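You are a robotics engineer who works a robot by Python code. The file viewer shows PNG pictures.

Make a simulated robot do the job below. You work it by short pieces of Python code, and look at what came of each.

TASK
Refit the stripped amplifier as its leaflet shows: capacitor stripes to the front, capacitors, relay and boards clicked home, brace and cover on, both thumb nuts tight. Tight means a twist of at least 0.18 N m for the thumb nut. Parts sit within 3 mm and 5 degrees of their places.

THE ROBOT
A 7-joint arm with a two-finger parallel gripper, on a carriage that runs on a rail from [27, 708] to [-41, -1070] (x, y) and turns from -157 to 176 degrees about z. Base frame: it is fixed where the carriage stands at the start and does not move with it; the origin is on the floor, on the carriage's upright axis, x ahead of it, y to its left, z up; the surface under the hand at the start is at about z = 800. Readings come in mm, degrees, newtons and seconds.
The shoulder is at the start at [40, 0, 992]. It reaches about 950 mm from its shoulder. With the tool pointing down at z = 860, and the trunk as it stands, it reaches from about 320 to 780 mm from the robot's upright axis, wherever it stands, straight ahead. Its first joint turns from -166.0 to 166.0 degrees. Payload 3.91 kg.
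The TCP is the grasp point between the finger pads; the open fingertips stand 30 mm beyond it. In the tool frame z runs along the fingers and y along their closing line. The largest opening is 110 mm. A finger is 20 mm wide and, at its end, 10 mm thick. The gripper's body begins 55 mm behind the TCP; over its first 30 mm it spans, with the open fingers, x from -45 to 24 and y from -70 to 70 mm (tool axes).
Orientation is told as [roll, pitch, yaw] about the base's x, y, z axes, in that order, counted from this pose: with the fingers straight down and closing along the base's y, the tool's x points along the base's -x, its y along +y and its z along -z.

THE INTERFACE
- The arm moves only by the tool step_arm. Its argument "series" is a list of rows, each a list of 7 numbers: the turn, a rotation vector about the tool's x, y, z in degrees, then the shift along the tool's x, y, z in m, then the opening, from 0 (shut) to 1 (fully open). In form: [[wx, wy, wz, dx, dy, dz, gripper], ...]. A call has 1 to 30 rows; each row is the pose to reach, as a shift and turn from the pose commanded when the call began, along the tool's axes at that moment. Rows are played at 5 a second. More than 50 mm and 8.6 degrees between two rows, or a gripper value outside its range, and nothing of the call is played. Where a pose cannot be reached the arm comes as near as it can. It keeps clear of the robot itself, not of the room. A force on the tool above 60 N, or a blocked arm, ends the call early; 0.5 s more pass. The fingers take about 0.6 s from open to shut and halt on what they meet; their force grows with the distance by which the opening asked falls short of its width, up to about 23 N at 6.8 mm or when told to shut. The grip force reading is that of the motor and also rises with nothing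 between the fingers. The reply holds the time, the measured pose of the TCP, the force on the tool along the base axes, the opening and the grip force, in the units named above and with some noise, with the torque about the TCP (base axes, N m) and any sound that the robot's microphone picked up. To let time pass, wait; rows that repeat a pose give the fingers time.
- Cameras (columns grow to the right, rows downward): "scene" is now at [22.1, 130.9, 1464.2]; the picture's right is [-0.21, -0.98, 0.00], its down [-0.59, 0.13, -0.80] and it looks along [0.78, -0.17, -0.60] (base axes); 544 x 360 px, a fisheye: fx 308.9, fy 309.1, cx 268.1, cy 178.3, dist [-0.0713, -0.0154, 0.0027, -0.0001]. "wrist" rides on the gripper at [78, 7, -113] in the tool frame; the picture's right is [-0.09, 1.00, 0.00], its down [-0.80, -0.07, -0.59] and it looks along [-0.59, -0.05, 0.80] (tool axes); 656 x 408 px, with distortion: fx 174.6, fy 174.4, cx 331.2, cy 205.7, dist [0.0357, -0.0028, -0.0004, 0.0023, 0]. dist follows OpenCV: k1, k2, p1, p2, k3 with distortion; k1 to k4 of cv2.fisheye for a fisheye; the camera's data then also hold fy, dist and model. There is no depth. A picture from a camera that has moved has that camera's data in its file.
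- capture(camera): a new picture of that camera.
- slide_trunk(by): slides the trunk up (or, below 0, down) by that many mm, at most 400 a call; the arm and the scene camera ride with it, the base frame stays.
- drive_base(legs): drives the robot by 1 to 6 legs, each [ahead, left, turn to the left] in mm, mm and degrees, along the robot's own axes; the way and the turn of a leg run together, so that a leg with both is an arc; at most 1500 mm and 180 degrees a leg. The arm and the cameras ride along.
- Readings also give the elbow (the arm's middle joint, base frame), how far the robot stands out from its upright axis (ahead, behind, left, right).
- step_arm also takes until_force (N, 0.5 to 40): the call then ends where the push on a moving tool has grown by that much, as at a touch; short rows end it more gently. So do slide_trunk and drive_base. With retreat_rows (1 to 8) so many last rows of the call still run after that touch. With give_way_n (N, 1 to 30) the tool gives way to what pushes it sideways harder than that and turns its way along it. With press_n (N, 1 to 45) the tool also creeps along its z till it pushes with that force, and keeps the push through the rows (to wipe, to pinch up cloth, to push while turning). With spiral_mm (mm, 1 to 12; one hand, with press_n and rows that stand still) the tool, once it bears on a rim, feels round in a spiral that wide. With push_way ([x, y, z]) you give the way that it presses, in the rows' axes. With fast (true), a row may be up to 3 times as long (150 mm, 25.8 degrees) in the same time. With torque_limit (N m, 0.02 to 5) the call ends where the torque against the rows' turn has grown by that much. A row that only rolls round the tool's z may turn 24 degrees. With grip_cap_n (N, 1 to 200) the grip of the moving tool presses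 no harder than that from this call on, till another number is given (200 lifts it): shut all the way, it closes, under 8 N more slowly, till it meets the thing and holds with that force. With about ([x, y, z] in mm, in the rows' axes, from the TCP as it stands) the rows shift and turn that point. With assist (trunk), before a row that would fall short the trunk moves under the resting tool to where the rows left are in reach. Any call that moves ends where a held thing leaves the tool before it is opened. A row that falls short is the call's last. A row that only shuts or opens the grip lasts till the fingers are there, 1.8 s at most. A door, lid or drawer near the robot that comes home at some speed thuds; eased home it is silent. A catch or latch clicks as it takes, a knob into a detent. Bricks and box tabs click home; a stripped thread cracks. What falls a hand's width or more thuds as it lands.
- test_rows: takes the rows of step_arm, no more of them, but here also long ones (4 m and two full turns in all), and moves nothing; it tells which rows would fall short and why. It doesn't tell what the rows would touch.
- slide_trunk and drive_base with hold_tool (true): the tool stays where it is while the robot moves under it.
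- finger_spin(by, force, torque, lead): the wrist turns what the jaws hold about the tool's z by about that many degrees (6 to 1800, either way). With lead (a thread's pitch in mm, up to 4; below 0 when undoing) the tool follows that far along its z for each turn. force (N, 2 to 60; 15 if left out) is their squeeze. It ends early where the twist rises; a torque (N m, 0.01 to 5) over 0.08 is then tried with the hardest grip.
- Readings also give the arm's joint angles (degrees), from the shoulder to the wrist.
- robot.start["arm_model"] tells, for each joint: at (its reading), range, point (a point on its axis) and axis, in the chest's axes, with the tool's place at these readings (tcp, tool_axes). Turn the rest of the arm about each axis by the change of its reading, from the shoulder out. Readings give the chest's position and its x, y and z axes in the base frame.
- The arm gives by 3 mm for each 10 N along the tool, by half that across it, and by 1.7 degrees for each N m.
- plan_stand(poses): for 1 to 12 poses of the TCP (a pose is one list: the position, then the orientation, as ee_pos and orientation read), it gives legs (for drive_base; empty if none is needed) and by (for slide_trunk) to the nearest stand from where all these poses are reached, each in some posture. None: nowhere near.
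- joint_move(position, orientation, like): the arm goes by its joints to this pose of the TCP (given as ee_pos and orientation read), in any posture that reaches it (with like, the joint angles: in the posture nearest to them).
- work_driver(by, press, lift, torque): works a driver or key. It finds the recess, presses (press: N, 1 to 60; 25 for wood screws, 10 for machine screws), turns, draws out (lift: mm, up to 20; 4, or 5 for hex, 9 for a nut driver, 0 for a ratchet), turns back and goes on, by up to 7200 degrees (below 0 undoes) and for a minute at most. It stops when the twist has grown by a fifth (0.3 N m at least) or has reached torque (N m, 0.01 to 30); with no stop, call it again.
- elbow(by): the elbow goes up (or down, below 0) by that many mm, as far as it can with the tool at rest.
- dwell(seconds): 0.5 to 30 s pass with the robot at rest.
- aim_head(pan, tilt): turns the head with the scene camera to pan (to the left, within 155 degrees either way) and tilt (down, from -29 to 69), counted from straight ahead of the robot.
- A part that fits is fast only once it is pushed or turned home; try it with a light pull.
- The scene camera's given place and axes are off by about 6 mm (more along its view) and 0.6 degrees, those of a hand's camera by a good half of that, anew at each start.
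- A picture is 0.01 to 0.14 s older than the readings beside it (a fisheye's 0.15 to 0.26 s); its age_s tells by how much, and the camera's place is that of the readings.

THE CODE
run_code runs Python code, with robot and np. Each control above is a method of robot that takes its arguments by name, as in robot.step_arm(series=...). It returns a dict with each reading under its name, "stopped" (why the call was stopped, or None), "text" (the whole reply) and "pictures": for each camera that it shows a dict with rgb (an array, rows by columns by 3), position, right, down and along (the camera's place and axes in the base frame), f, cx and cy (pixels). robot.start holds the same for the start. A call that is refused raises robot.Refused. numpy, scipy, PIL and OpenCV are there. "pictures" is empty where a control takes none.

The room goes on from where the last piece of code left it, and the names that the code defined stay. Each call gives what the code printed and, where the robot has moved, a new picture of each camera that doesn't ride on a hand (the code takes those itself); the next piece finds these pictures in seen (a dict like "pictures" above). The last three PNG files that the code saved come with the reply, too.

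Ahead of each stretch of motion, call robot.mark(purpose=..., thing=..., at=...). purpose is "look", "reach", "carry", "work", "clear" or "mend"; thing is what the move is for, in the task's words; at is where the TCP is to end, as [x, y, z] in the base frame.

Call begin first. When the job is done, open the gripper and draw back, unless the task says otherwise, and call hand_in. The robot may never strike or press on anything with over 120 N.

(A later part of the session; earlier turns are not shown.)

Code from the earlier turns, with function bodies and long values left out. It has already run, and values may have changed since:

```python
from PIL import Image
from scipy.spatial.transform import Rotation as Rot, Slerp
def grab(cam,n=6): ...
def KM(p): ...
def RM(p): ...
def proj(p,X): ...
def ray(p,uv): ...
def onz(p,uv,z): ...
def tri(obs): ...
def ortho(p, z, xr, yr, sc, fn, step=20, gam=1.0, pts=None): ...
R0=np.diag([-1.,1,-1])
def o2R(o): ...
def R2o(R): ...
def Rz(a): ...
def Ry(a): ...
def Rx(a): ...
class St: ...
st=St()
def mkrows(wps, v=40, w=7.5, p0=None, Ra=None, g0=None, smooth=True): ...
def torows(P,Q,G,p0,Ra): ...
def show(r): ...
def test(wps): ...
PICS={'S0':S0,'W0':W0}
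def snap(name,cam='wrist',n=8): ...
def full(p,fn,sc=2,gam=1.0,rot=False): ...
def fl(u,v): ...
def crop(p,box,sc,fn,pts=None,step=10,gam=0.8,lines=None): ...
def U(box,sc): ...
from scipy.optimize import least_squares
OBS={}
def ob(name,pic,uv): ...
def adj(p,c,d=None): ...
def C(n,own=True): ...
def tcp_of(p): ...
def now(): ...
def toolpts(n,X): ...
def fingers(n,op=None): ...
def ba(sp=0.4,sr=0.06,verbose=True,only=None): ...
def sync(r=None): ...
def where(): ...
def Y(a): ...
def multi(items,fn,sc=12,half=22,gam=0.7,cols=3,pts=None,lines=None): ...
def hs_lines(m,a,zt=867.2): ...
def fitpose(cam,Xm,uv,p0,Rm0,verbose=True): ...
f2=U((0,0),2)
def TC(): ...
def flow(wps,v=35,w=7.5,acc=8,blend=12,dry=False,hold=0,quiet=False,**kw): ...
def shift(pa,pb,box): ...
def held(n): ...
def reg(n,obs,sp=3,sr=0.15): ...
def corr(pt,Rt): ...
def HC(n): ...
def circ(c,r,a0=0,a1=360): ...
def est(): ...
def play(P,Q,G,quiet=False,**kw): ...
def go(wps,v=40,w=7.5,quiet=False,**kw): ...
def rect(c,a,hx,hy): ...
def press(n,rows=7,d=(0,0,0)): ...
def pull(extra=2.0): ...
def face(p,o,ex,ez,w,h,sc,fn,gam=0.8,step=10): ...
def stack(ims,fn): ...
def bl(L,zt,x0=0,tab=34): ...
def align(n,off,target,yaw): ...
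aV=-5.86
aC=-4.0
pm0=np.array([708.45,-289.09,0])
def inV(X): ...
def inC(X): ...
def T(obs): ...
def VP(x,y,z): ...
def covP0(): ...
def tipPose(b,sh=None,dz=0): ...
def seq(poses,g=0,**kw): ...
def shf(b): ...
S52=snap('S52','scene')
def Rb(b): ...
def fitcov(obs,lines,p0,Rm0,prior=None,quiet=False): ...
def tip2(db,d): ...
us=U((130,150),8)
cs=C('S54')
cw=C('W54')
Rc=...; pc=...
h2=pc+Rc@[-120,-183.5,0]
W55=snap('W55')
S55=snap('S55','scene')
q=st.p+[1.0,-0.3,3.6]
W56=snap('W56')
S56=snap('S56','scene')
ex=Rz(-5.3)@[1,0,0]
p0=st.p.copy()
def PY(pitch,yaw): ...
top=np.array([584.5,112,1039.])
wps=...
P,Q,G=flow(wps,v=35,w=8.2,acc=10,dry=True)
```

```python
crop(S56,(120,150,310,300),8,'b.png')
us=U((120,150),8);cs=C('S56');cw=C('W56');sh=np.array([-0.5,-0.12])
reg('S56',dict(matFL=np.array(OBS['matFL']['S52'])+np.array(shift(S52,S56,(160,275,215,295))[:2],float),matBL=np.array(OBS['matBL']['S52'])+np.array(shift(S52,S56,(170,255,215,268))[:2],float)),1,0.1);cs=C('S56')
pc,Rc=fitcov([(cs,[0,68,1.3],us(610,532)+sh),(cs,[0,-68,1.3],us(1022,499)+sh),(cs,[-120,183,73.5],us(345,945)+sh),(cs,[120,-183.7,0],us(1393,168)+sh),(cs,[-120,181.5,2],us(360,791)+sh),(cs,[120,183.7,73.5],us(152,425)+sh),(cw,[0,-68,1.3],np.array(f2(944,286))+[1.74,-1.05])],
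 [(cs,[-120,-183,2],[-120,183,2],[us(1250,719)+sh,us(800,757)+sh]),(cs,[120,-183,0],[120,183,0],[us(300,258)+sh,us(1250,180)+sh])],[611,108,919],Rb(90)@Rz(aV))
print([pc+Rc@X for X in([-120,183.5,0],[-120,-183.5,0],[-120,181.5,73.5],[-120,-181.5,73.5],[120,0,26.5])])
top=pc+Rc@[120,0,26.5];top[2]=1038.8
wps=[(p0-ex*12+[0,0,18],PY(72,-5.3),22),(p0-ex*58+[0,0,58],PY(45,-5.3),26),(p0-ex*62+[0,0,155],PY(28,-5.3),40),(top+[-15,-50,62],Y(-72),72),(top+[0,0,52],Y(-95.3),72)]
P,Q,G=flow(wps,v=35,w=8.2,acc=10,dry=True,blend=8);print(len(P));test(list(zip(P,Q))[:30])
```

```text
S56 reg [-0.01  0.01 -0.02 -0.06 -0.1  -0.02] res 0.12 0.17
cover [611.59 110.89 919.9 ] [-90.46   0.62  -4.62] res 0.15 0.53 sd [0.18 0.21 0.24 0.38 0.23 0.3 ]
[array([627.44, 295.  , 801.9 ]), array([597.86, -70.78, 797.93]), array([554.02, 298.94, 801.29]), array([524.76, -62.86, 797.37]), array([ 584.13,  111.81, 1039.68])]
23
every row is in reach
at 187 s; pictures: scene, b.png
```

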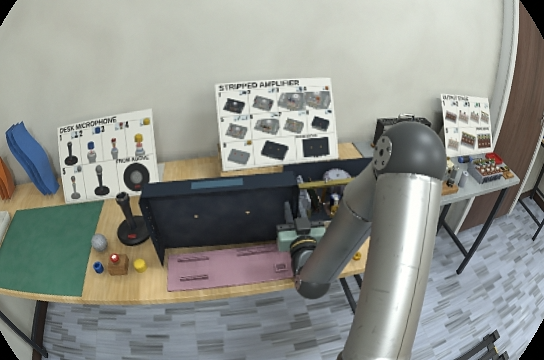

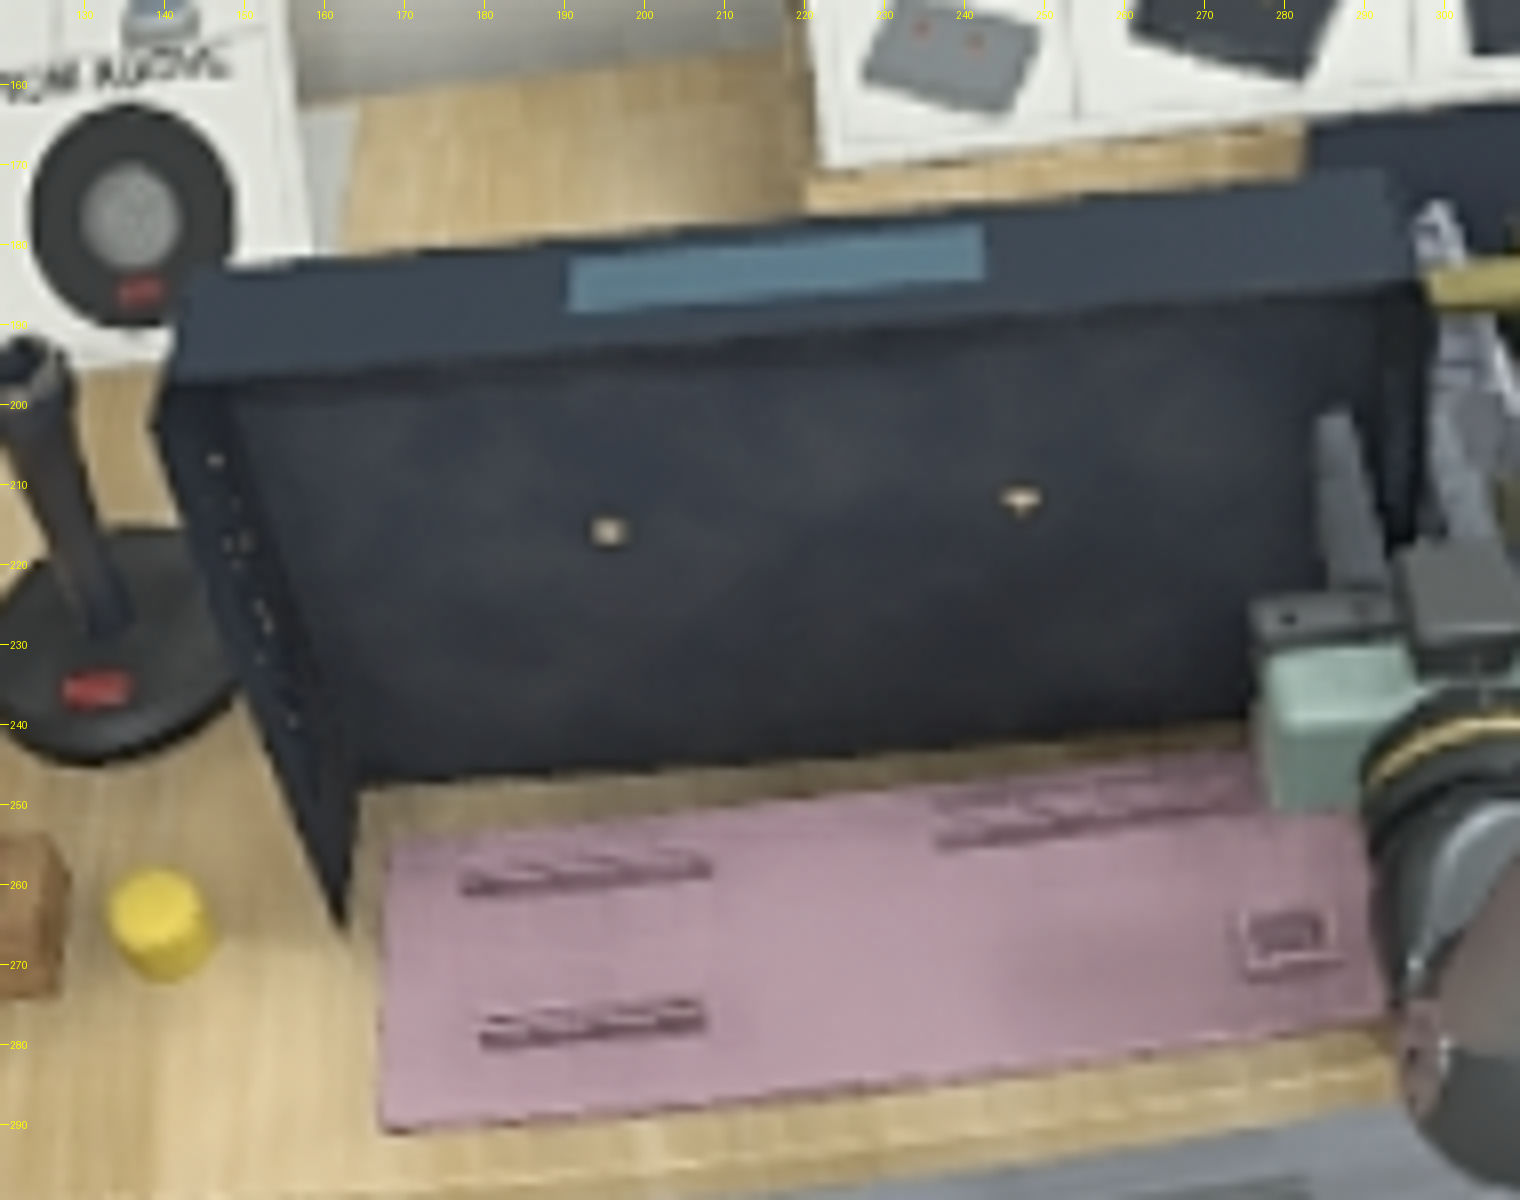

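```python
def boxpts(x,y,z,s=5):
    g=np.array(np.meshgrid(*[np.linspace(a,b,max(2,int((b-a)/s)+1)) for a,b in(x,y,z)])).reshape(3,-1).T
    m=(np.isin(g[:,0],x))|(np.isin(g[:,1],y))|(np.isin(g[:,2],z));return g[m]
BODY=np.vstack([boxpts((-45,24),(-55,55),(-110,-55)),boxpts((20,98),(-15,28),(-135,-95))])
def grip_pts(op): return np.vstack([BODY,boxpts((-10,10),(op/2,op/2+15),(-55,30)),boxpts((-10,10),(-op/2-15,-op/2),(-55,30))])
COVB=[((-120,120),(-183.7,183.7),(0,2.4)),((117.6,120),(-183.7,183.7),(0,53)),((-120,120),(181.3,183.7),(0,73.5)),((-120,120),(-183.7,-181.3),(0,73.5))]
def dist(X,boxes):
    return min(np.linalg.norm(np.maximum(0,np.maximum(np.array(b)[:,0]-X,X-np.array(b)[:,1])),axis=1).min() for b in boxes)
wps=[(p0-ex*12+[0,0,18],PY(72,-5.3),24,25),(p0-ex*60+[0,0,56],PY(45,-5.3),30,25),(p0-ex*66+[0,0,160],PY(28,-5.3),44),(top+[-18,-110,72],Y(-55),66)]
P,Q,G=flow(wps,v=35,w=8.2,acc=10,dry=True,blend=8)
cl=[round(dist((p+grip_pts(g*110)@R.T-pc)@Rc,COVB),1) for p,R,g in zip(P,Q,G)];print(cl);rr=test(list(zip(P,Q))[:30])
if min(cl)>6 and 'every' in rr['text']:
    robot.mark(purpose='reach',thing='cover',at=(top+[0,0,4]).tolist())
    play(P,Q,G)
    W57=snap('W57');S57=snap('S57','scene');full(W57,'w.png',2,0.7);ortho(C('W57'),1038.8,(510,640),(-90,200),5,'a.png',10,0.7)
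```

```text
[np.float64(7.9), np.float64(8.4), np.float64(9.1), np.float64(9.7), np.float64(10.4), np.float64(11.3), np.float64(11.9), np.float64(12.5), np.float64(13.2), np.float64(14.4), np.float64(16.9), np.float64(29.3), np.float64(43.6), np.float64(39.3), np.float64(37.3), np.float64(37.5), np.float64(38.7), np.float64(40.0), np.float64(41.1), np.float64(41.6), np.float64(41.7)]
every row is in reach
t 194.7 pos [566.6, 4.0, 1113.5] ori [-0.2, -0.2, -55.2] F [0.3, 0.3, -0.6] T [-0.02, -0.01, 0.02] open 66.3 gf 0.0 J [-140.5, -31.0, -117.7, 78.9, -27.3, 86.1, 75.8] stop None
   >> joints allow a turn about the tool's z of: [100.0, -270.0]
  tcp [ 566.66    1.86 1111.75] [ -0.15  -0.1  -55.01] | cmd [ 566.13    1.81 1110.8 ] [  0.   0. -55.]
at 195 s; pictures: scene, w.png, a.png
```

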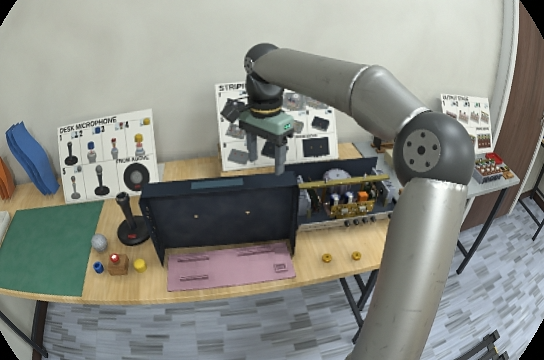

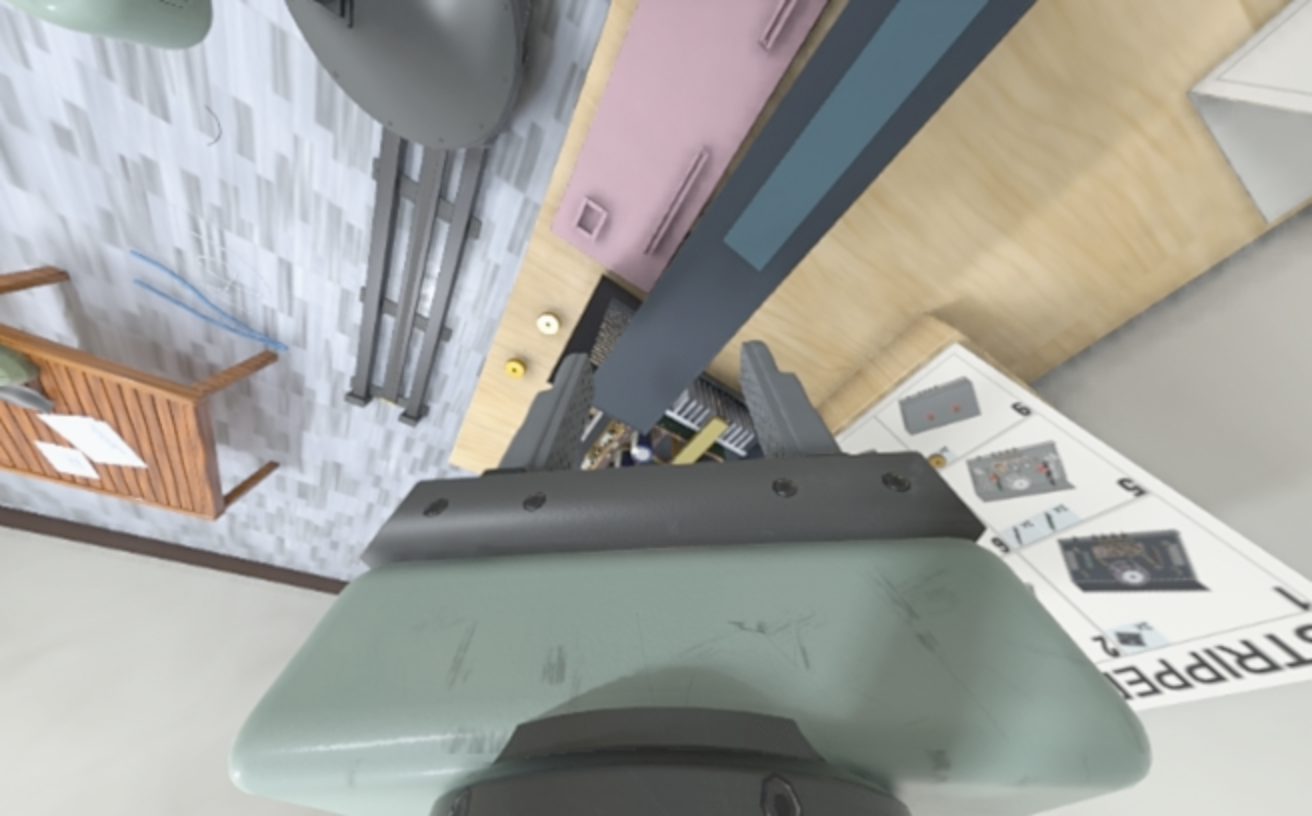

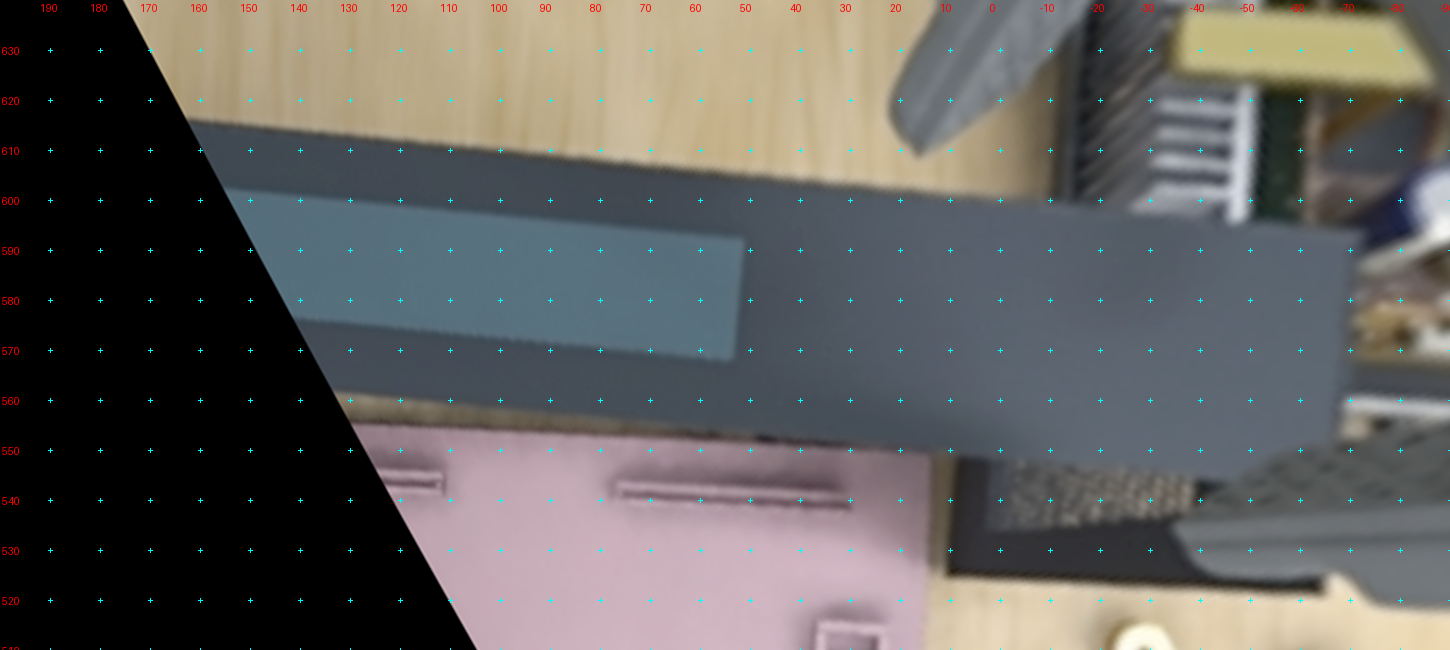

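```python
d=ray(TC(),(349,189.2))[0];print('finger step',TC()['position']+d*(10-TC()['position'][0])/d[0], st.last['elbow'])
TU=np.array([[0,1,0],[0,0,1],[1,0,0]],float).T   # tool axes in cover frame U
gU=np.array([-124,0,-23.5])
def CP(x,y,z): return pm0+Rz(aC)@[x,y,0]+[0,0,z]
def lid(al,o,back=0,up=0,lat=0,yaw=0):
    Ru=Rz(aC+yaw)@Ry(al);org=CP(120+back,lat,885.7+up)-Ru@[120-o,0,0]
    return org+Ru@gU,Ru@TU
top=np.array([585.7,113.3,1038.8]);yv=-5.44
gP=(top+[0,0,4],Rz(yv)@Ry(90)@TU);print(R2o(gP[1]))
for by,tz,al in((-240,150,82),(-240,150,80),(-240,100,80),(-240,0,76),(-180,150,80),(-300,150,80)):
    shv=np.array([by*0.0382,by,tz])
    L=[lid(al,0,10,25),lid(al,20,4)]+[lid(a_,20) for a_ in(70,60,50,40,30,20,10)]+[lid(4,0),(lid(4,0)[0]-[40,0,0],lid(4,0)[1])]
    print(by,tz,al,end=' ');test([gP]+[(p-shv,R) for p,R in L])
```

```text
finger step [10.   13.35  0.49] [223.5, -107.0, 1306.8]
[  0.     0.   -95.44]
-240 150 82 would fall short: row 2, 8, 9, 10, 11, 12 (row 2: joint 1 at its end (1 is at the shoulder); short by 23.0 mm and 1.0 degrees; another posture of the arm reaches the last pose; with assist the robot looks for a place from which the rows are in reach)
-240 150 80 would fall short: row 8, 9, 10, 11, 12 (row 8: joint 2, 7 at its end (1 is at the shoulder); short by 20.0 mm and 5.0 degrees; another posture of the arm reaches the last pose; with assist the robot looks for a place from which the rows are in reach)
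-240 100 80 would fall short: row 2, 9, 10, 11, 12 (row 2: joint 1 at its end (1 is at the shoulder); short by 22.0 mm and 1.0 degrees; another posture of the arm reaches the last pose; with assist the robot looks for a place from which the rows are in reach)
-240 0 76 would fall short: row 2, 9, 10, 11, 12 (row 2: joint 1 at its end (1 is at the shoulder); short by 34.0 mm and 1.0 degrees; another posture of the arm reaches the last pose; with assist the robot looks for a place from which the rows are in reach)
-180 150 80 would fall short: row 8, 9, 10, 11, 12 (row 8: joint 2, 7 at its end (1 is at the shoulder); short by 7.0 mm and 2.0 degrees; another posture of the arm reaches the last pose; with assist the robot looks for a place from which the rows are in reach)
-300 150 80 would fall short: row 2, 8, 9, 10, 11, 12 (row 2: joint 1 at its end (1 is at the shoulder); short by 15.0 mm and 1.0 degrees; another posture of the arm reaches the last pose; with assist the robot looks for a place from which the rows are in reach)
at 195 s; pictures: scene
```

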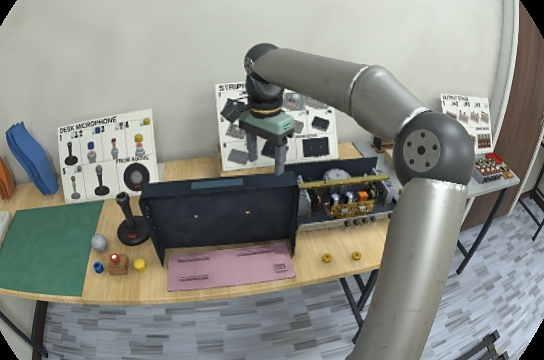

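```python
AM=robot.start['arm_model']
def fk(q,chest=None,links=False):
    chest=np.array(st.last['chest position']) if chest is None else np.array(chest)
    R=np.eye(3);t=np.zeros(3);L=[]
    for qi,q0,pt,ax in zip(q,AM['at'],AM['point'],AM['axis']):
        L.append(R@pt+t+chest)
        Ri=Rot.from_rotvec(np.radians(qi-q0)*np.array(ax)).as_matrix();ti=np.array(pt)-Ri@pt
        t=R@ti+t;R=R@Ri
    o=(R@AM['tcp']+t+chest,R@np.array(AM['tool_axes']).T)
    return o+(L,) if links else o
def ik(p,R,q0,chest=None,w=None):
    w=np.ones(7)*0.002 if w is None else np.array(w)
    f=lambda q:np.r_[fk(q,chest)[0]-p,np.degrees(Rot.from_matrix(fk(q,chest)[1]@R.T).as_rotvec())*5,(q-q0)*w]
    s=least_squares(f,np.array(q0,float),bounds=np.array(AM['range']).T);return s.x,np.abs(s.fun[:6]).max()
qn=np.array(st.last['joint angles']);print(fk(qn)[0])
for hz in(55,80):
    hov=top+[0,0,hz]
    for q3 in(0,-20,-40):
        qt,e=ik(hov,gP[1],[-15+q3,20,q3,75,0,85,100],w=[.002,.002,.1,.002,.002,.002,.002]);path=np.array([fk(qn+(qt-qn)*t)[0] for t in np.linspace(0,1,11)])
        cl=min(dist((fk(qn+(qt-qn)*t)[0]+grip_pts(66)@fk(qn+(qt-qn)*t)[1].T-pc)@Rc,COVB) for t in np.linspace(0,1,31))
        print(hz,qt,round(e,2),'clear',round(cl,1),'mid',path[3],path[5],path[7])
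```

```text
[ 567.29    5.95 1111.47]
55 [-11.65  25.15  -0.    74.09   0.    80.76 107.08] 0.0 clear 24.7 mid [ 494.72   10.83 1291.21] [ 478.34   71.8  1314.57] [ 512.71  122.76 1255.6 ]
55 [-24.91  26.17 -20.    74.09   8.78  81.23 100.91] 0.0 clear 24.7 mid [ 499.07    8.37 1279.75] [ 481.19   63.15 1307.21] [ 510.34  114.15 1258.34]
55 [-37.19  29.49 -40.    74.09  18.59  82.87  94.09] 0.0 clear 24.7 mid [ 500.36    7.68 1270.65] [ 481.6    58.85 1299.89] [ 507.44  109.67 1257.92]
80 [-11.65  25.05  -0.    70.28   0.    84.67 107.08] 0.0 clear 42.2 mid [ 492.59    8.06 1297.61] [ 473.83   69.47 1325.76] [ 507.65  122.42 1272.23]
80 [-24.56  26.04 -20.    70.28   8.67  85.11 101.14] 0.0 clear 42.2 mid [ 497.14    4.79 1286.21] [ 477.04   59.63 1318.5 ] [ 505.58  112.46 1274.95]
80 [-36.48  29.24 -40.    70.28  18.33  86.68  94.61] 0.0 clear 42.2 mid [ 498.69    3.21 1277.13] [ 477.84   54.07 1311.31] [ 503.03  106.66 1274.69]
at 195 s; pictures: none, as the robot has not moved
```

```python
def dev(path):
    a,b=path[0],path[-1];t=np.clip((path-a)@(b-a)/((b-a)@(b-a)),0,1);return np.linalg.norm(path-a-t[:,None]*(b-a),axis=1).max(),np.linalg.norm(path-np.linspace(a,b,len(path)),axis=1).max()
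for dx,hz in((0,75),(0,110),(-30,110),(-60,110),(-60,150)):
    for q3 in(0,-25,-45):
        hov=top+[dx,0,hz];qt,e=ik(hov,gP[1],[-15+q3,20,q3,75,0,85,100],w=[.002,.002,.1,.002,.002,.002,.002]);path=np.array([fk(qn+(qt-qn)*t)[0] for t in np.linspace(0,1,21)]);print(dx,hz,q3,np.round(dev(path)))
```

```text
0 75 0 [235. 235.]
0 75 -25 [224. 224.]
0 75 -45 [218. 218.]
0 110 0 [233. 238.]
0 110 -25 [223. 227.]
0 110 -45 [219. 222.]
-30 110 0 [207. 215.]
-30 110 -25 [195. 202.]
-30 110 -45 [188. 194.]
-60 110 0 [184. 196.]
-60 110 -25 [171. 180.]
-60 110 -45 [161. 169.]
-60 150 0 [170. 199.]
-60 150 -25 [159. 183.]
-60 150 -45 [152. 173.]
at 195 s; pictures: none, as the robot has not moved
```

```python
np.set_printoptions(precision=1,suppress=True,linewidth=200)
print(AM['range'],st.last['chest position'],st.last['joint angles'],TU)
ch0=np.array(st.last['chest position'])
hov=top+[-30,0,100]
for q3 in [0,-25,-45,25]:
  for by,tz in [(-240,0),(-240,100),(-240,150),(-150,100),(-330,100)]:
    q,e=ik(hov,gP[1],[-15-q3*0.9,20,q3,75,0,85,100],w=[.002,.002,.1,.002,.002,.002,.002])
    out=[q.copy()];es=[e]
    ch=ch0+[by*0.0382,by,tz]
    for al in [80,60,40,20,9,3]:
        p,R=lid(al,20 if al>5 else 0)
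        q,e=ik(p,R,q,chest=ch);out.append(q.copy());es.append(e)
    print('q3',q3,'by',by,'tz',tz,'err',np.array(es));print(np.array(out)[[0,1,3,6]])
for al in [80,60,40,20,9,3]: print(al,lid(al,20 if al>5 else 0)[0],R2o(lid(al,20)[1]))
```

```text
[[-164.0, 164.0], [-84.0, 118.0], [-147.0, 147.0], [2.0, 147.0], [-164.0, 164.0], [-115.0, 115.0], [-172.0, 172.0]] [0.1, 0.8, 991.4] [-140.5, -31.0, -117.7, 78.9, -27.3, 86.1, 75.8] [[0. 0. 1.]
 [1. 0. 0.]
 [0. 1. 0.]]
q3 0 by -240 tz 0 err [  0.   15.   73.6 163.2 253.9 280.6 263.7]
[[-12.3  20.1  -0.   74.6   0.   85.3 107.7]
 [  5.1  60.2   8.   11.7  -7.4  95.9  90.6]
 [  3.3  68.8 -99.4   2.   99.4  86.7  88.6]
 [  5.8 118.   12.    2.  164.   63.4 -86.8]]
q3 0 by -240 tz 100 err [0. 0. 0. 0. 0. 0. 0.]
[[-12.3  20.1  -0.   74.6   0.   85.3 107.7]
 [  4.2  58.1  -0.   31.    0.   80.9  89.8]
 [  4.8  27.8   0.6 115.6  -0.2 -13.4  89.8]
 [  4.9  60.2   0.5 125.6  -0.6 -92.8  89.5]]
q3 0 by -240 tz 150 err [0. 0. 0. 0. 0. 0. 0.]
[[-12.3  20.1  -0.   74.6   0.   85.3 107.7]
 [  4.2  57.2   0.   40.5  -0.   72.2  89.8]
 [  4.7  33.8   0.5 116.2  -0.2 -20.   89.8]
 [  4.8  68.2   0.4 120.5  -0.7 -95.7  89.6]]
q3 0 by -150 tz 100 err [0. 0. 0. 0. 0. 0. 0.]
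[[-12.3  20.1  -0.   74.6   0.   85.3 107.7]
 [ 11.6  63.5   0.6  20.1   0.7  86.4  82.6]
 [ 32.3  30.6  20.7 113.2  -5.4 -11.2  80.8]
 [ 36.   62.6  17.5 123.3 -22.  -85.3  73.9]]
q3 0 by -330 tz 100 err [0. 0. 0. 0. 0. 0. 0.]
[[-12.3  20.1  -0.   74.6   0.   85.3 107.7]
 [ -3.3  59.3  -0.5  28.6  -0.8  82.2  97.1]
 [-23.3  29.8 -19.9 114.5   5.6 -11.9  98.3]
 [-26.6  62.3 -16.5 124.4  21.2 -86.7 105.6]]
q3 -25 by -240 tz 0 err [  0.   15.   73.6 163.2 253.9 280.6 263.7]
[[-29.8  21.4 -25.   74.6   8.9  85.9 101.1]
 [  2.6  60.3 -15.   11.7  14.1  96.   88.3]
 [  3.3  68.8 -99.9   2.   99.8  86.7  88.6]
 [  5.8 118.   12.    2.  164.   63.4 -86.8]]
q3 -25 by -240 tz 100 err [ 0.   0.   0.   0.  17.1  0.2  0. ]
[[ -29.8   21.4  -25.    74.6    8.9   85.9  101.1]
 [  -0.9   58.8  -18.9   31.    16.9   81.6   85.2]
 [ -45.2   49.5  -66.3  115.6  123.4   37.8   -5.9]
 [  68.4  104.9   63.1  125.6  150.1   67.6 -168.4]]
q3 -25 by -240 tz 150 err [0. 0. 0. 0. 0. 0. 0.]
[[-29.8  21.4 -25.   74.6   8.9  85.9 101.1]
 [ -2.2  58.1 -18.9  40.5  17.1  73.1  83.8]
 [  7.7  33.9   4.1 116.2   3.6 -20.   84.6]
 [  8.1  68.3   3.5 120.5  -2.6 -95.6  86.3]]
q3 -25 by -150 tz 100 err [0. 0. 0. 0. 0. 0. 0.]
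[[-29.8  21.4 -25.   74.6   8.9  85.9 101.1]
 [  8.4  64.  -17.6  20.1  17.7  86.9  79.6]
 [-24.   40.2 -50.8 113.2 120.5  35.  -19.9]
 [ 27.4  60.8   8.9 123.2 161.5  88.1 -98.5]]
q3 -25 by -330 tz 100 err [0. 0. 0. 0. 0. 0. 0.]
[[-29.8  21.4 -25.   74.6   8.9  85.9 101.1]
 [ -7.9  60.  -19.2  28.5  16.1  82.8  92.8]
 [-20.5  29.3 -16.5 114.5  11.7 -12.1  91.1]
 [-22.7  61.4 -12.6 124.4  19.6 -88.  102.1]]
q3 -45 by -240 tz 0 err [  0.   15.   73.6 163.2 253.9 280.6 263.7]
[[ -42.4   25.   -45.    74.6   17.4   87.3   94.9]
 [   1.1   60.9  -29.5   11.7   27.7   96.6   87. ]
 [   3.3   68.8 -100.8    2.   100.8   86.7   88.6]
 [   5.8  118.    12.     2.   164.    63.4  -86.8]]
q3 -45 by -240 tz 100 err [ 0.   0.   0.   0.  17.1  0.2  0. ]
[[ -42.4   25.   -45.    74.6   17.4   87.3   94.9]
 [  -4.6   60.4  -34.3   31.    30.8   83.2   81.7]
 [ -46.3   51.5  -68.5  115.6  123.2   39.7   -3.9]
 [  68.4  104.9   63.1  125.6  150.1   67.6 -168.4]]
q3 -45 by -240 tz 150 err [0. 0. 0. 0. 0. 0. 0.]
[[-42.4  25.  -45.   74.6  17.4  87.3  94.9]
 [ -7.   60.2 -34.1  40.5  31.1  75.1  79.2]
 [ 10.   34.    6.9 116.2   6.5 -20.1  80.8]
 [ 10.6  68.5   5.9 120.5  -4.1 -95.5  83.9]]
q3 -45 by -150 tz 100 err [0. 0. 0. 0. 0. 0. 0.]
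[[-42.4  25.  -45.   74.6  17.4  87.3  94.9]
 [  6.   65.  -32.6  20.1  31.7  88.   77.3]
 [-27.4  43.2 -56.  113.2 120.3  38.4 -16.6]
 [ 27.4  60.8   8.9 123.2 161.5  88.1 -98.5]]
q3 -45 by -330 tz 100 err [0. 0. 0. 0. 0. 0. 0.]
[[-42.4  25.  -45.   74.6  17.4  87.3  94.9]
 [-11.3  61.5 -34.5  28.5  30.   84.2  89.5]
 [-18.3  29.  -13.8 114.5  16.3 -12.4  85.7]
 [-19.8  60.9  -9.6 124.4  18.3 -88.9  99.5]]
q3 25 by -240 tz 0 err [  0.   15.   73.6 163.2 253.9 280.6 263.7]
[[  5.2  21.4  25.   74.6  -8.9  85.9 114.4]
 [  6.8  60.6  24.2  11.7 -22.6  96.3  92.2]
 [  3.3  68.8 -99.4   2.   99.3  86.7  88.6]
 [  5.8 118.   12.    2.  164.   63.4 -86.8]]
q3 25 by -240 tz 100 err [0. 0. 0. 0. 0. 0. 0.]
[[  5.2  21.4  25.   74.6  -8.9  85.9 114.4]
 [  9.3  58.8  19.   31.  -16.9  81.6  94.4]
 [  2.3  27.8  -2.4 115.6  -4.6 -13.4  95.1]
 [  1.8  60.2  -2.6 125.6   0.8 -92.8  92.3]]
q3 25 by -240 tz 150 err [0. 0. 0. 0. 0. 0. 0.]
[[  5.2  21.4  25.   74.6  -8.9  85.9 114.4]
 [ 10.7  58.1  19.   40.5 -17.2  73.1  95.8]
 [  1.7  33.8  -3.2 116.2  -4.1 -20.   95. ]
 [  1.5  68.3  -2.8 120.5   1.3 -95.7  92.8]]
q3 25 by -150 tz 100 err [0. 0. 0. 0. 0. 0. 0.]
[[  5.2  21.4  25.   74.6  -8.9  85.9 114.4]
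 [ 14.8  64.   18.9  20.1 -16.3  86.8  85.7]
 [ 29.6  30.1  17.3 113.2 -12.  -11.4  88.5]
 [ 32.   61.6  13.5 123.3 -20.4 -86.7  77.4]]
q3 25 by -330 tz 100 err [0. 0. 0. 0. 0. 0. 0.]
[[  5.2  21.4  25.   74.6  -8.9  85.9 114.4]
 [  1.4  59.9  18.3  28.6 -17.8  82.9 101.3]
 [-26.   30.3 -23.3 114.5  -0.9 -11.8 105.9]
 [-30.6  63.5 -20.5 124.4  22.8 -85.3 109.3]]
80 [ 766.3 -293.1 1102.2] [ 10.   0. -94.]
60 [ 696.1 -288.2 1067.9] [ 30.   0. -94.]
40 [ 641.9 -284.4 1011.7] [ 50.   0. -94.]
20 [ 610.2 -282.2  940.2] [ 70.   0. -94.]
9 [ 603.8 -281.8  897.5] [ 81.   0. -94.]
3 [ 583.9 -280.4  875. ] [ 87.   0. -94.]
at 195 s; pictures: none, as the robot has not moved
```

```python
q0=np.array(st.last['joint angles'])
for off,q3 in [([-60,0,110],0),([-60,0,110],-15),([-60,0,110],-25),([-40,0,100],-25),([-30,0,100],-25),([-30,0,100],-45),([-15,0,90],-45)]:
    hov=top+off
    q,e=ik(hov,gP[1],[-15+q3,20,q3,75,0,85,100],w=[.002,.002,.1,.002,.002,.002,.002])
    a=fk(q0)[0];dv=[];cl=[];zz=[]
    for t in np.linspace(0,1,41):
        p,R=fk(q0+(q-q0)*t);u=(hov-a)/np.linalg.norm(hov-a);s=np.clip((p-a)@u,0,np.linalg.norm(hov-a));dv.append(np.linalg.norm(p-a-s*u));cl.append(dist((p+grip_pts(66)@R.T-pc)@Rc,COVB));zz.append(p[2])
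    print(off,q3,q,'dev',round(max(dv)),'clear',round(min(cl)),'z',round(min(zz)),round(max(zz)))
```

```text
[-60, 0, 110] 0 [-13.   15.3  -0.   79.8   0.   84.9 108.5] dev 184 clear 42 z 1111 1305
[-60, 0, 110] -15 [-24.6  15.7 -15.   79.8   4.   85.  105.2] dev 176 clear 42 z 1111 1297
[-60, 0, 110] -25 [-32.1  16.4 -25.   79.8   6.9  85.3 102.9] dev 171 clear 42 z 1111 1291
[-40, 0, 100] -25 [-30.6  19.8 -25.   76.9   8.2  85.1 101.6] dev 189 clear 42 z 1111 1299
[-30, 0, 100] -25 [-29.8  21.4 -25.   74.6   8.9  85.9 101.1] dev 198 clear 42 z 1111 1306
[-30, 0, 100] -45 [-42.5  25.  -45.   74.6  17.4  87.3  94.9] dev 190 clear 42 z 1111 1297
[-15, 0, 90] -45 [-40.8  27.7 -45.   72.5  19.2  87.3  93.8] dev 205 clear 42 z 1111 1303
at 195 s; pictures: none, as the robot has not moved
```

```python
hov=top+[-60,0,110]
q,e=ik(hov,gP[1],[-15,20,0,75,0,85,100],w=[.002,.002,.1,.002,.002,.002,.002])
robot.mark(purpose='reach',thing='cover',at=[float(v) for v in gP[0]])
r=robot.joint_move(position=[float(v) for v in hov],orientation=[0,0,-95.44],like=[float(v) for v in q])
show(r);sync(r);where()
snap('W58');snap('S58','scene')
full(PICS['W58'],'a.png',2);full(PICS['S58'],'b.png',2)
```

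```text
t 199.7 pos [525.9, 113.3, 1148.5] ori [0.3, -0.2, -95.4] F [0.3, 0.2, -1.3] T [0.01, 0.01, 0.03] open 66.3 gf 0.1 J [-14.1, 15.1, -0.9, 80.2, 0.0, 84.5, 108.4] stop None
  tcp [ 524.8  113.1 1148.3] [  0.3  -0.1 -95.5] | cmd [ 524.8  113.1 1148.3] [  0.3  -0.1 -95.5]
at 200 s; pictures: scene, a.png, b.png
```

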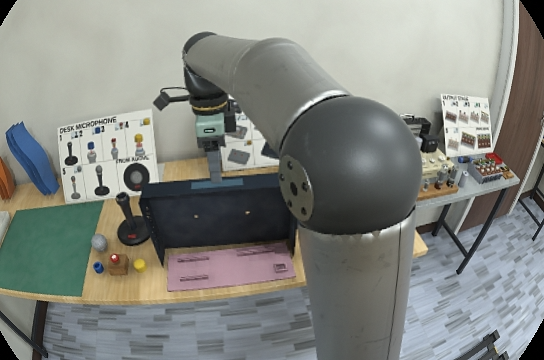

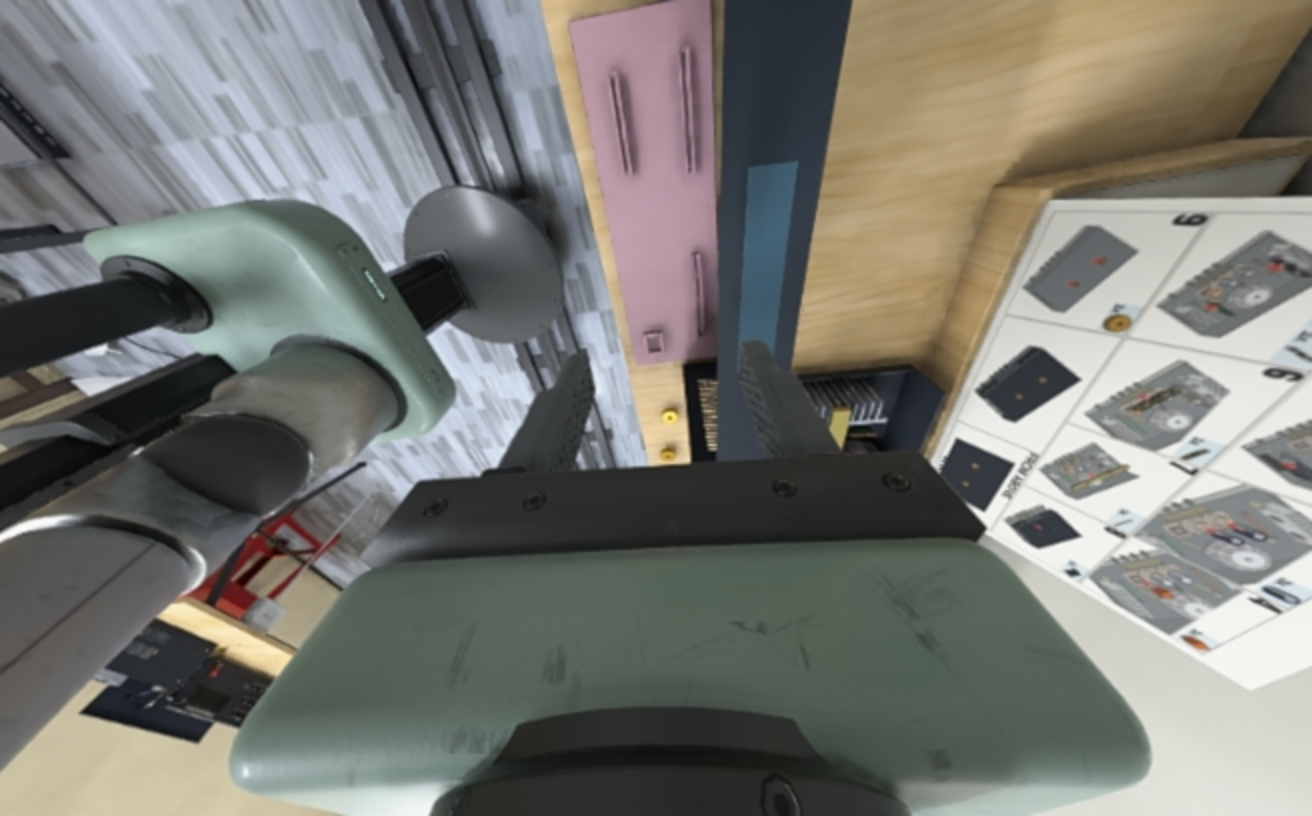

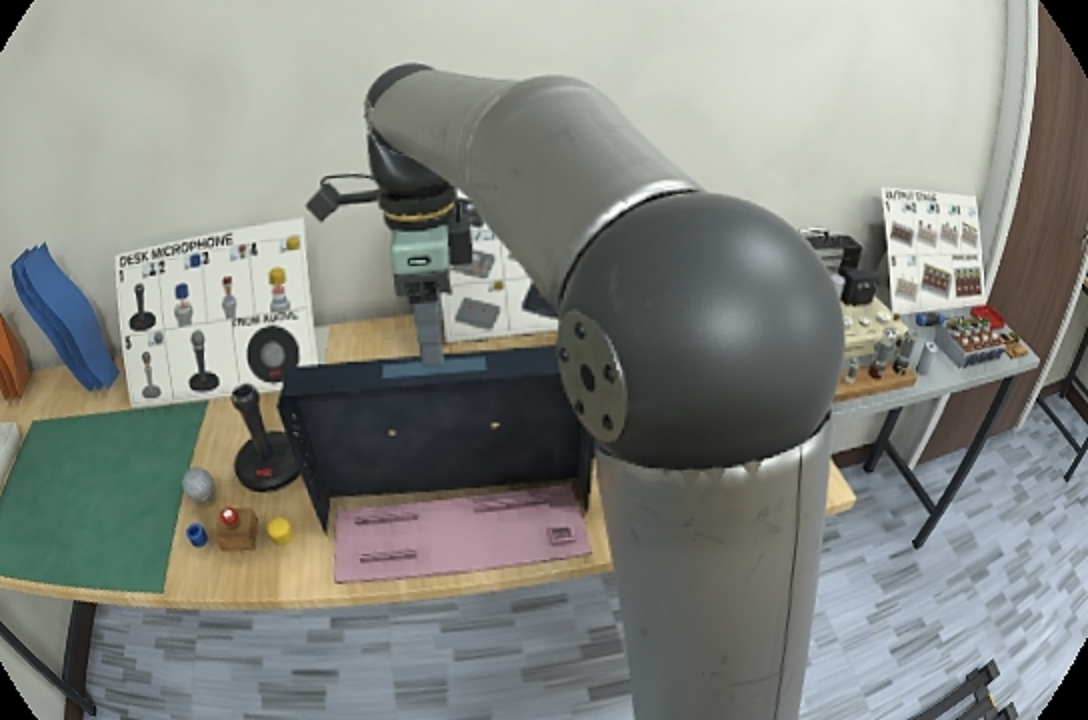

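```python
c=C('W58');Rt=Rz(-5.44)
pts=[top+Rt@[x,y,0] for x in(-25.85,25.85) for y in(-120,-60,0,60,100)]+[top+Rt@[x,61.5,0] for x in(-12.5,12.5)]
uv=proj(c,np.array(pts));print(uv)
crop(c,(320,0,460,200),6,'a.png',pts=np.array(pts))
print(COVB,pc,Rc,gU)
```

```text
[[358.6 218.1]
 [358.8 186.7]
 [359.2 144.9]
 [360.1  85.5]
 [361.1  29. ]
 [390.5 216. ]
 [395.3 183.9]
 [402.1 140.8]
 [412.2  79.1]
 [422.2  19.9]
 [373.4  82.1]
 [398.7  79. ]]
[((-120, 120), (-183.7, 183.7), (0, 2.4)), ((117.6, 120), (-183.7, 183.7), (0, 53)), ((-120, 120), (181.3, 183.7), (0, 73.5)), ((-120, 120), (-183.7, -181.3), (0, 73.5))] [611.6 110.9 919.9] [[-0.   0.1 -1. ]
 [-0.   1.   0.1]
 [ 1.   0.  -0. ]] [-124.     0.   -23.5]
at 200 s; pictures: a.png
```

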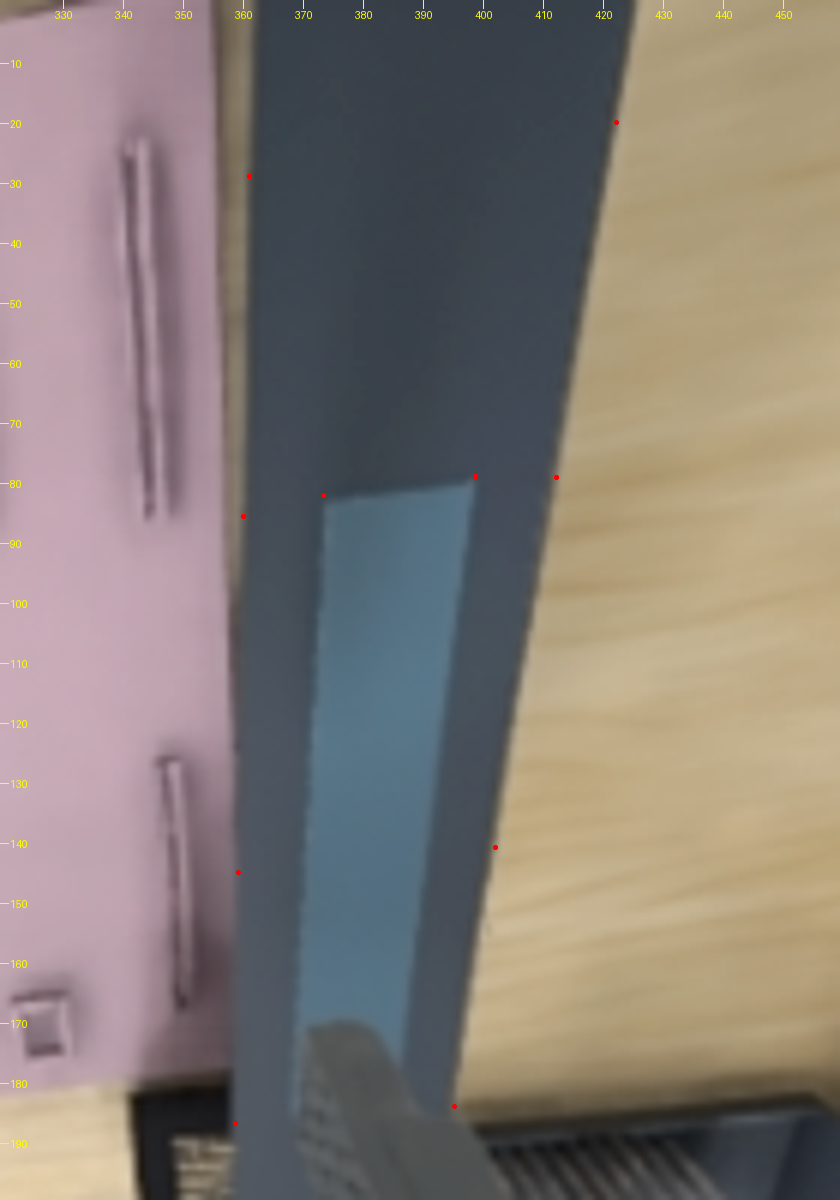

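```python
r=flow([(top+[0,0,62],gP[1],72),(gP[0],gP[1],72,22)],blend=10)
snap('W59');full(PICS['W59'],'a.png',2)
c=C('W59');crop(c,(230,60,430,260),5,'b.png',pts=np.array(pts))
```

```text
t 201.7 pos [585.3, 113.7, 1041.7] ori [-0.3, -0.2, -95.4] F [-0.3, -0.2, 0.9] T [0.0, -0.01, 0.01] open 71.4 gf 0.0 J [-13.2, 26.3, -1.6, 80.6, 0.7, 73.4, 106.6] stop None
   >> joints allow a turn about the tool's z of: [70.0, -320.0]
  tcp [ 585.  114. 1043.] [ -0.3  -0.1 -95.4] | cmd [ 585.7  113.3 1042.8] [  0.    0.  -95.4]
at 202 s; pictures: scene, a.png, b.png
```

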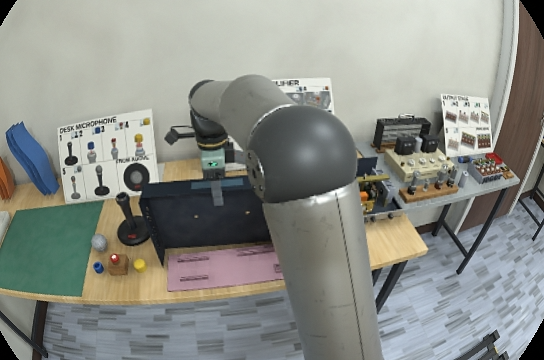

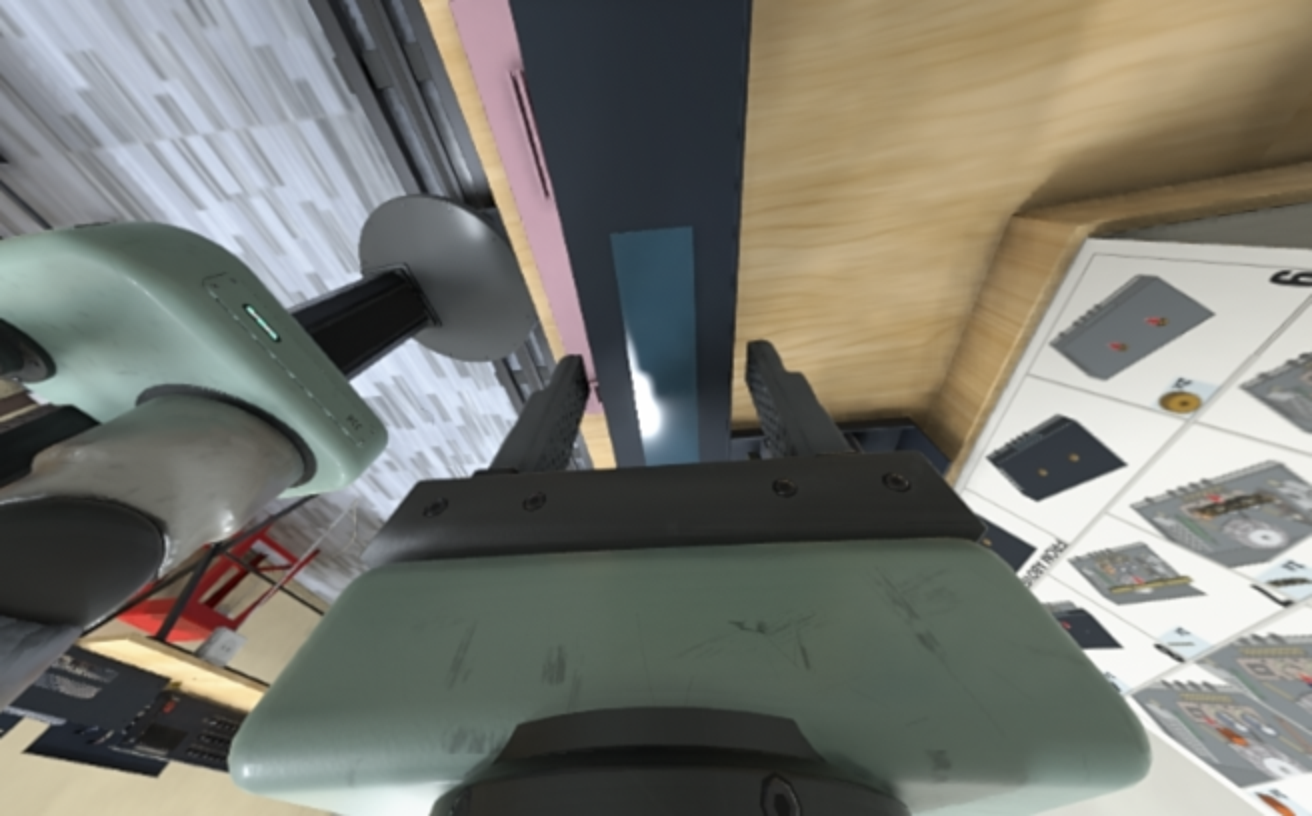

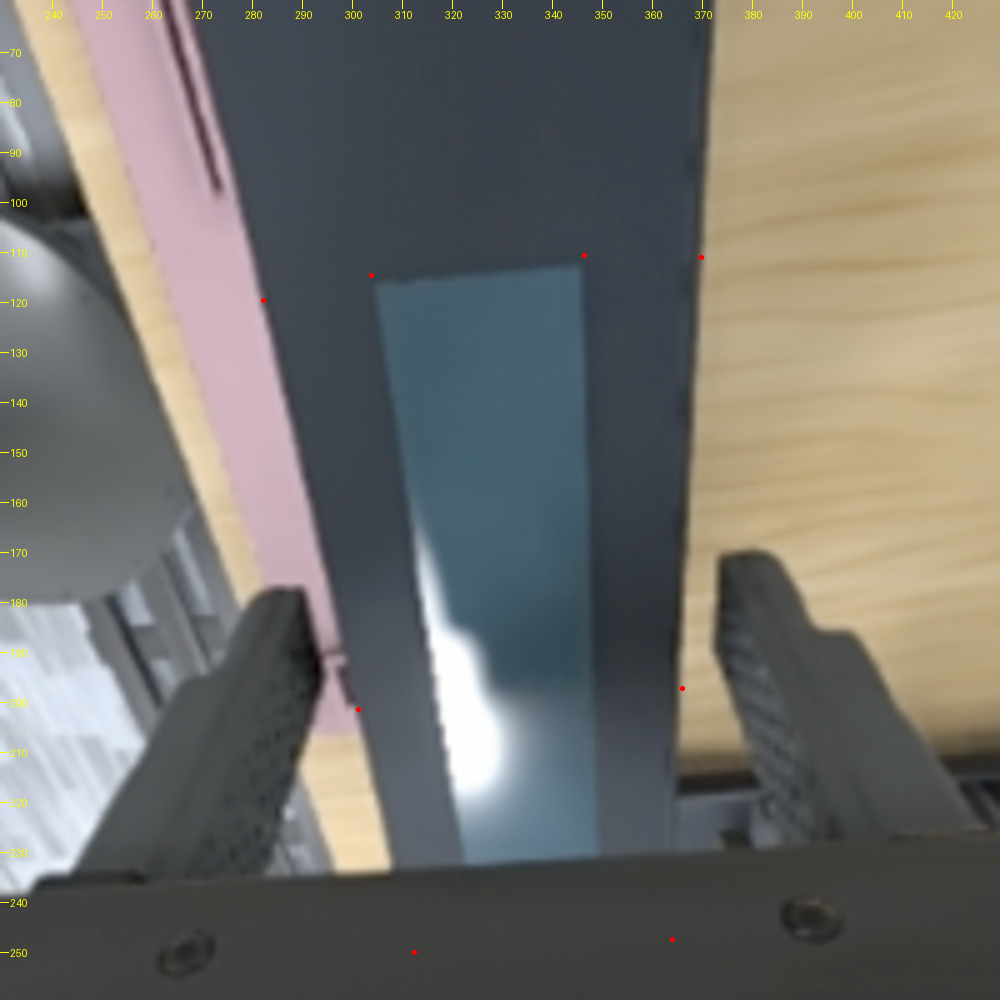

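```python
r=go([(st.p,None,0)])
snap('W60')
print(r['opening'])
if 46<r['opening']<55:
    robot.mark(purpose='carry',thing='cover',at=[float(v) for v in lid(3,0)[0]])
    p=st.p.copy()
    r=seq([(p+[0,0,z],st.R) for z in (1,3,6,9,12,14,15)])
    snap('W61');snap('S61','scene')
    a=PICS['W60']['rgb'];b=PICS['W61']['rgb']
    Image.fromarray(np.hstack([a[0:240,240:420],b[0:240,240:420]])).resize((1440,960),Image.BICUBIC).save('a.png')
    print(shift(PICS['W60'],PICS['W61'],(295,100,355,135)))
```

```text
t 202.6 pos [585.8, 114.2, 1044.0] ori [-0.3, -0.2, -95.4] F [0.2, -0.9, 0.3] T [0.03, -0.03, -0.02] open 52.0 gf 23.0 J [-13.2, 26.4, -1.6, 80.4, 0.7, 73.4, 106.6] stop None
   >> mean force: [1.02, 0.12, 0.14] | joints allow a turn about the tool's z of: [70.0, -320.0]
  tcp [ 585.9  113.1 1042.6] [ -0.2  -0.1 -95.4] | cmd [ 585.7  113.3 1042.8] [  0.    0.  -95.4]
52.0
t 204.3 pos [586.4, 113.9, 1056.9] ori [-0.6, -0.2, -95.3] F [-0.7, 0.7, -8.9] T [-0.03, 0.08, 0.01] open 52.1 gf 22.9 J [-13.1, 26.0, -1.7, 78.8, 0.7, 75.7, 106.5] stop None
   >> joints allow a turn about the tool's z of: [70.0, -320.0]
  tcp [ 585.6  113.6 1056.5] [ -0.5  -0.1 -95.5] | cmd [ 585.7  113.3 1057.8] [  0.    0.  -95.4]
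(np.float64(-0.07), np.float64(-0.07), np.float32(1.0))
at 204 s; pictures: scene, a.png
```

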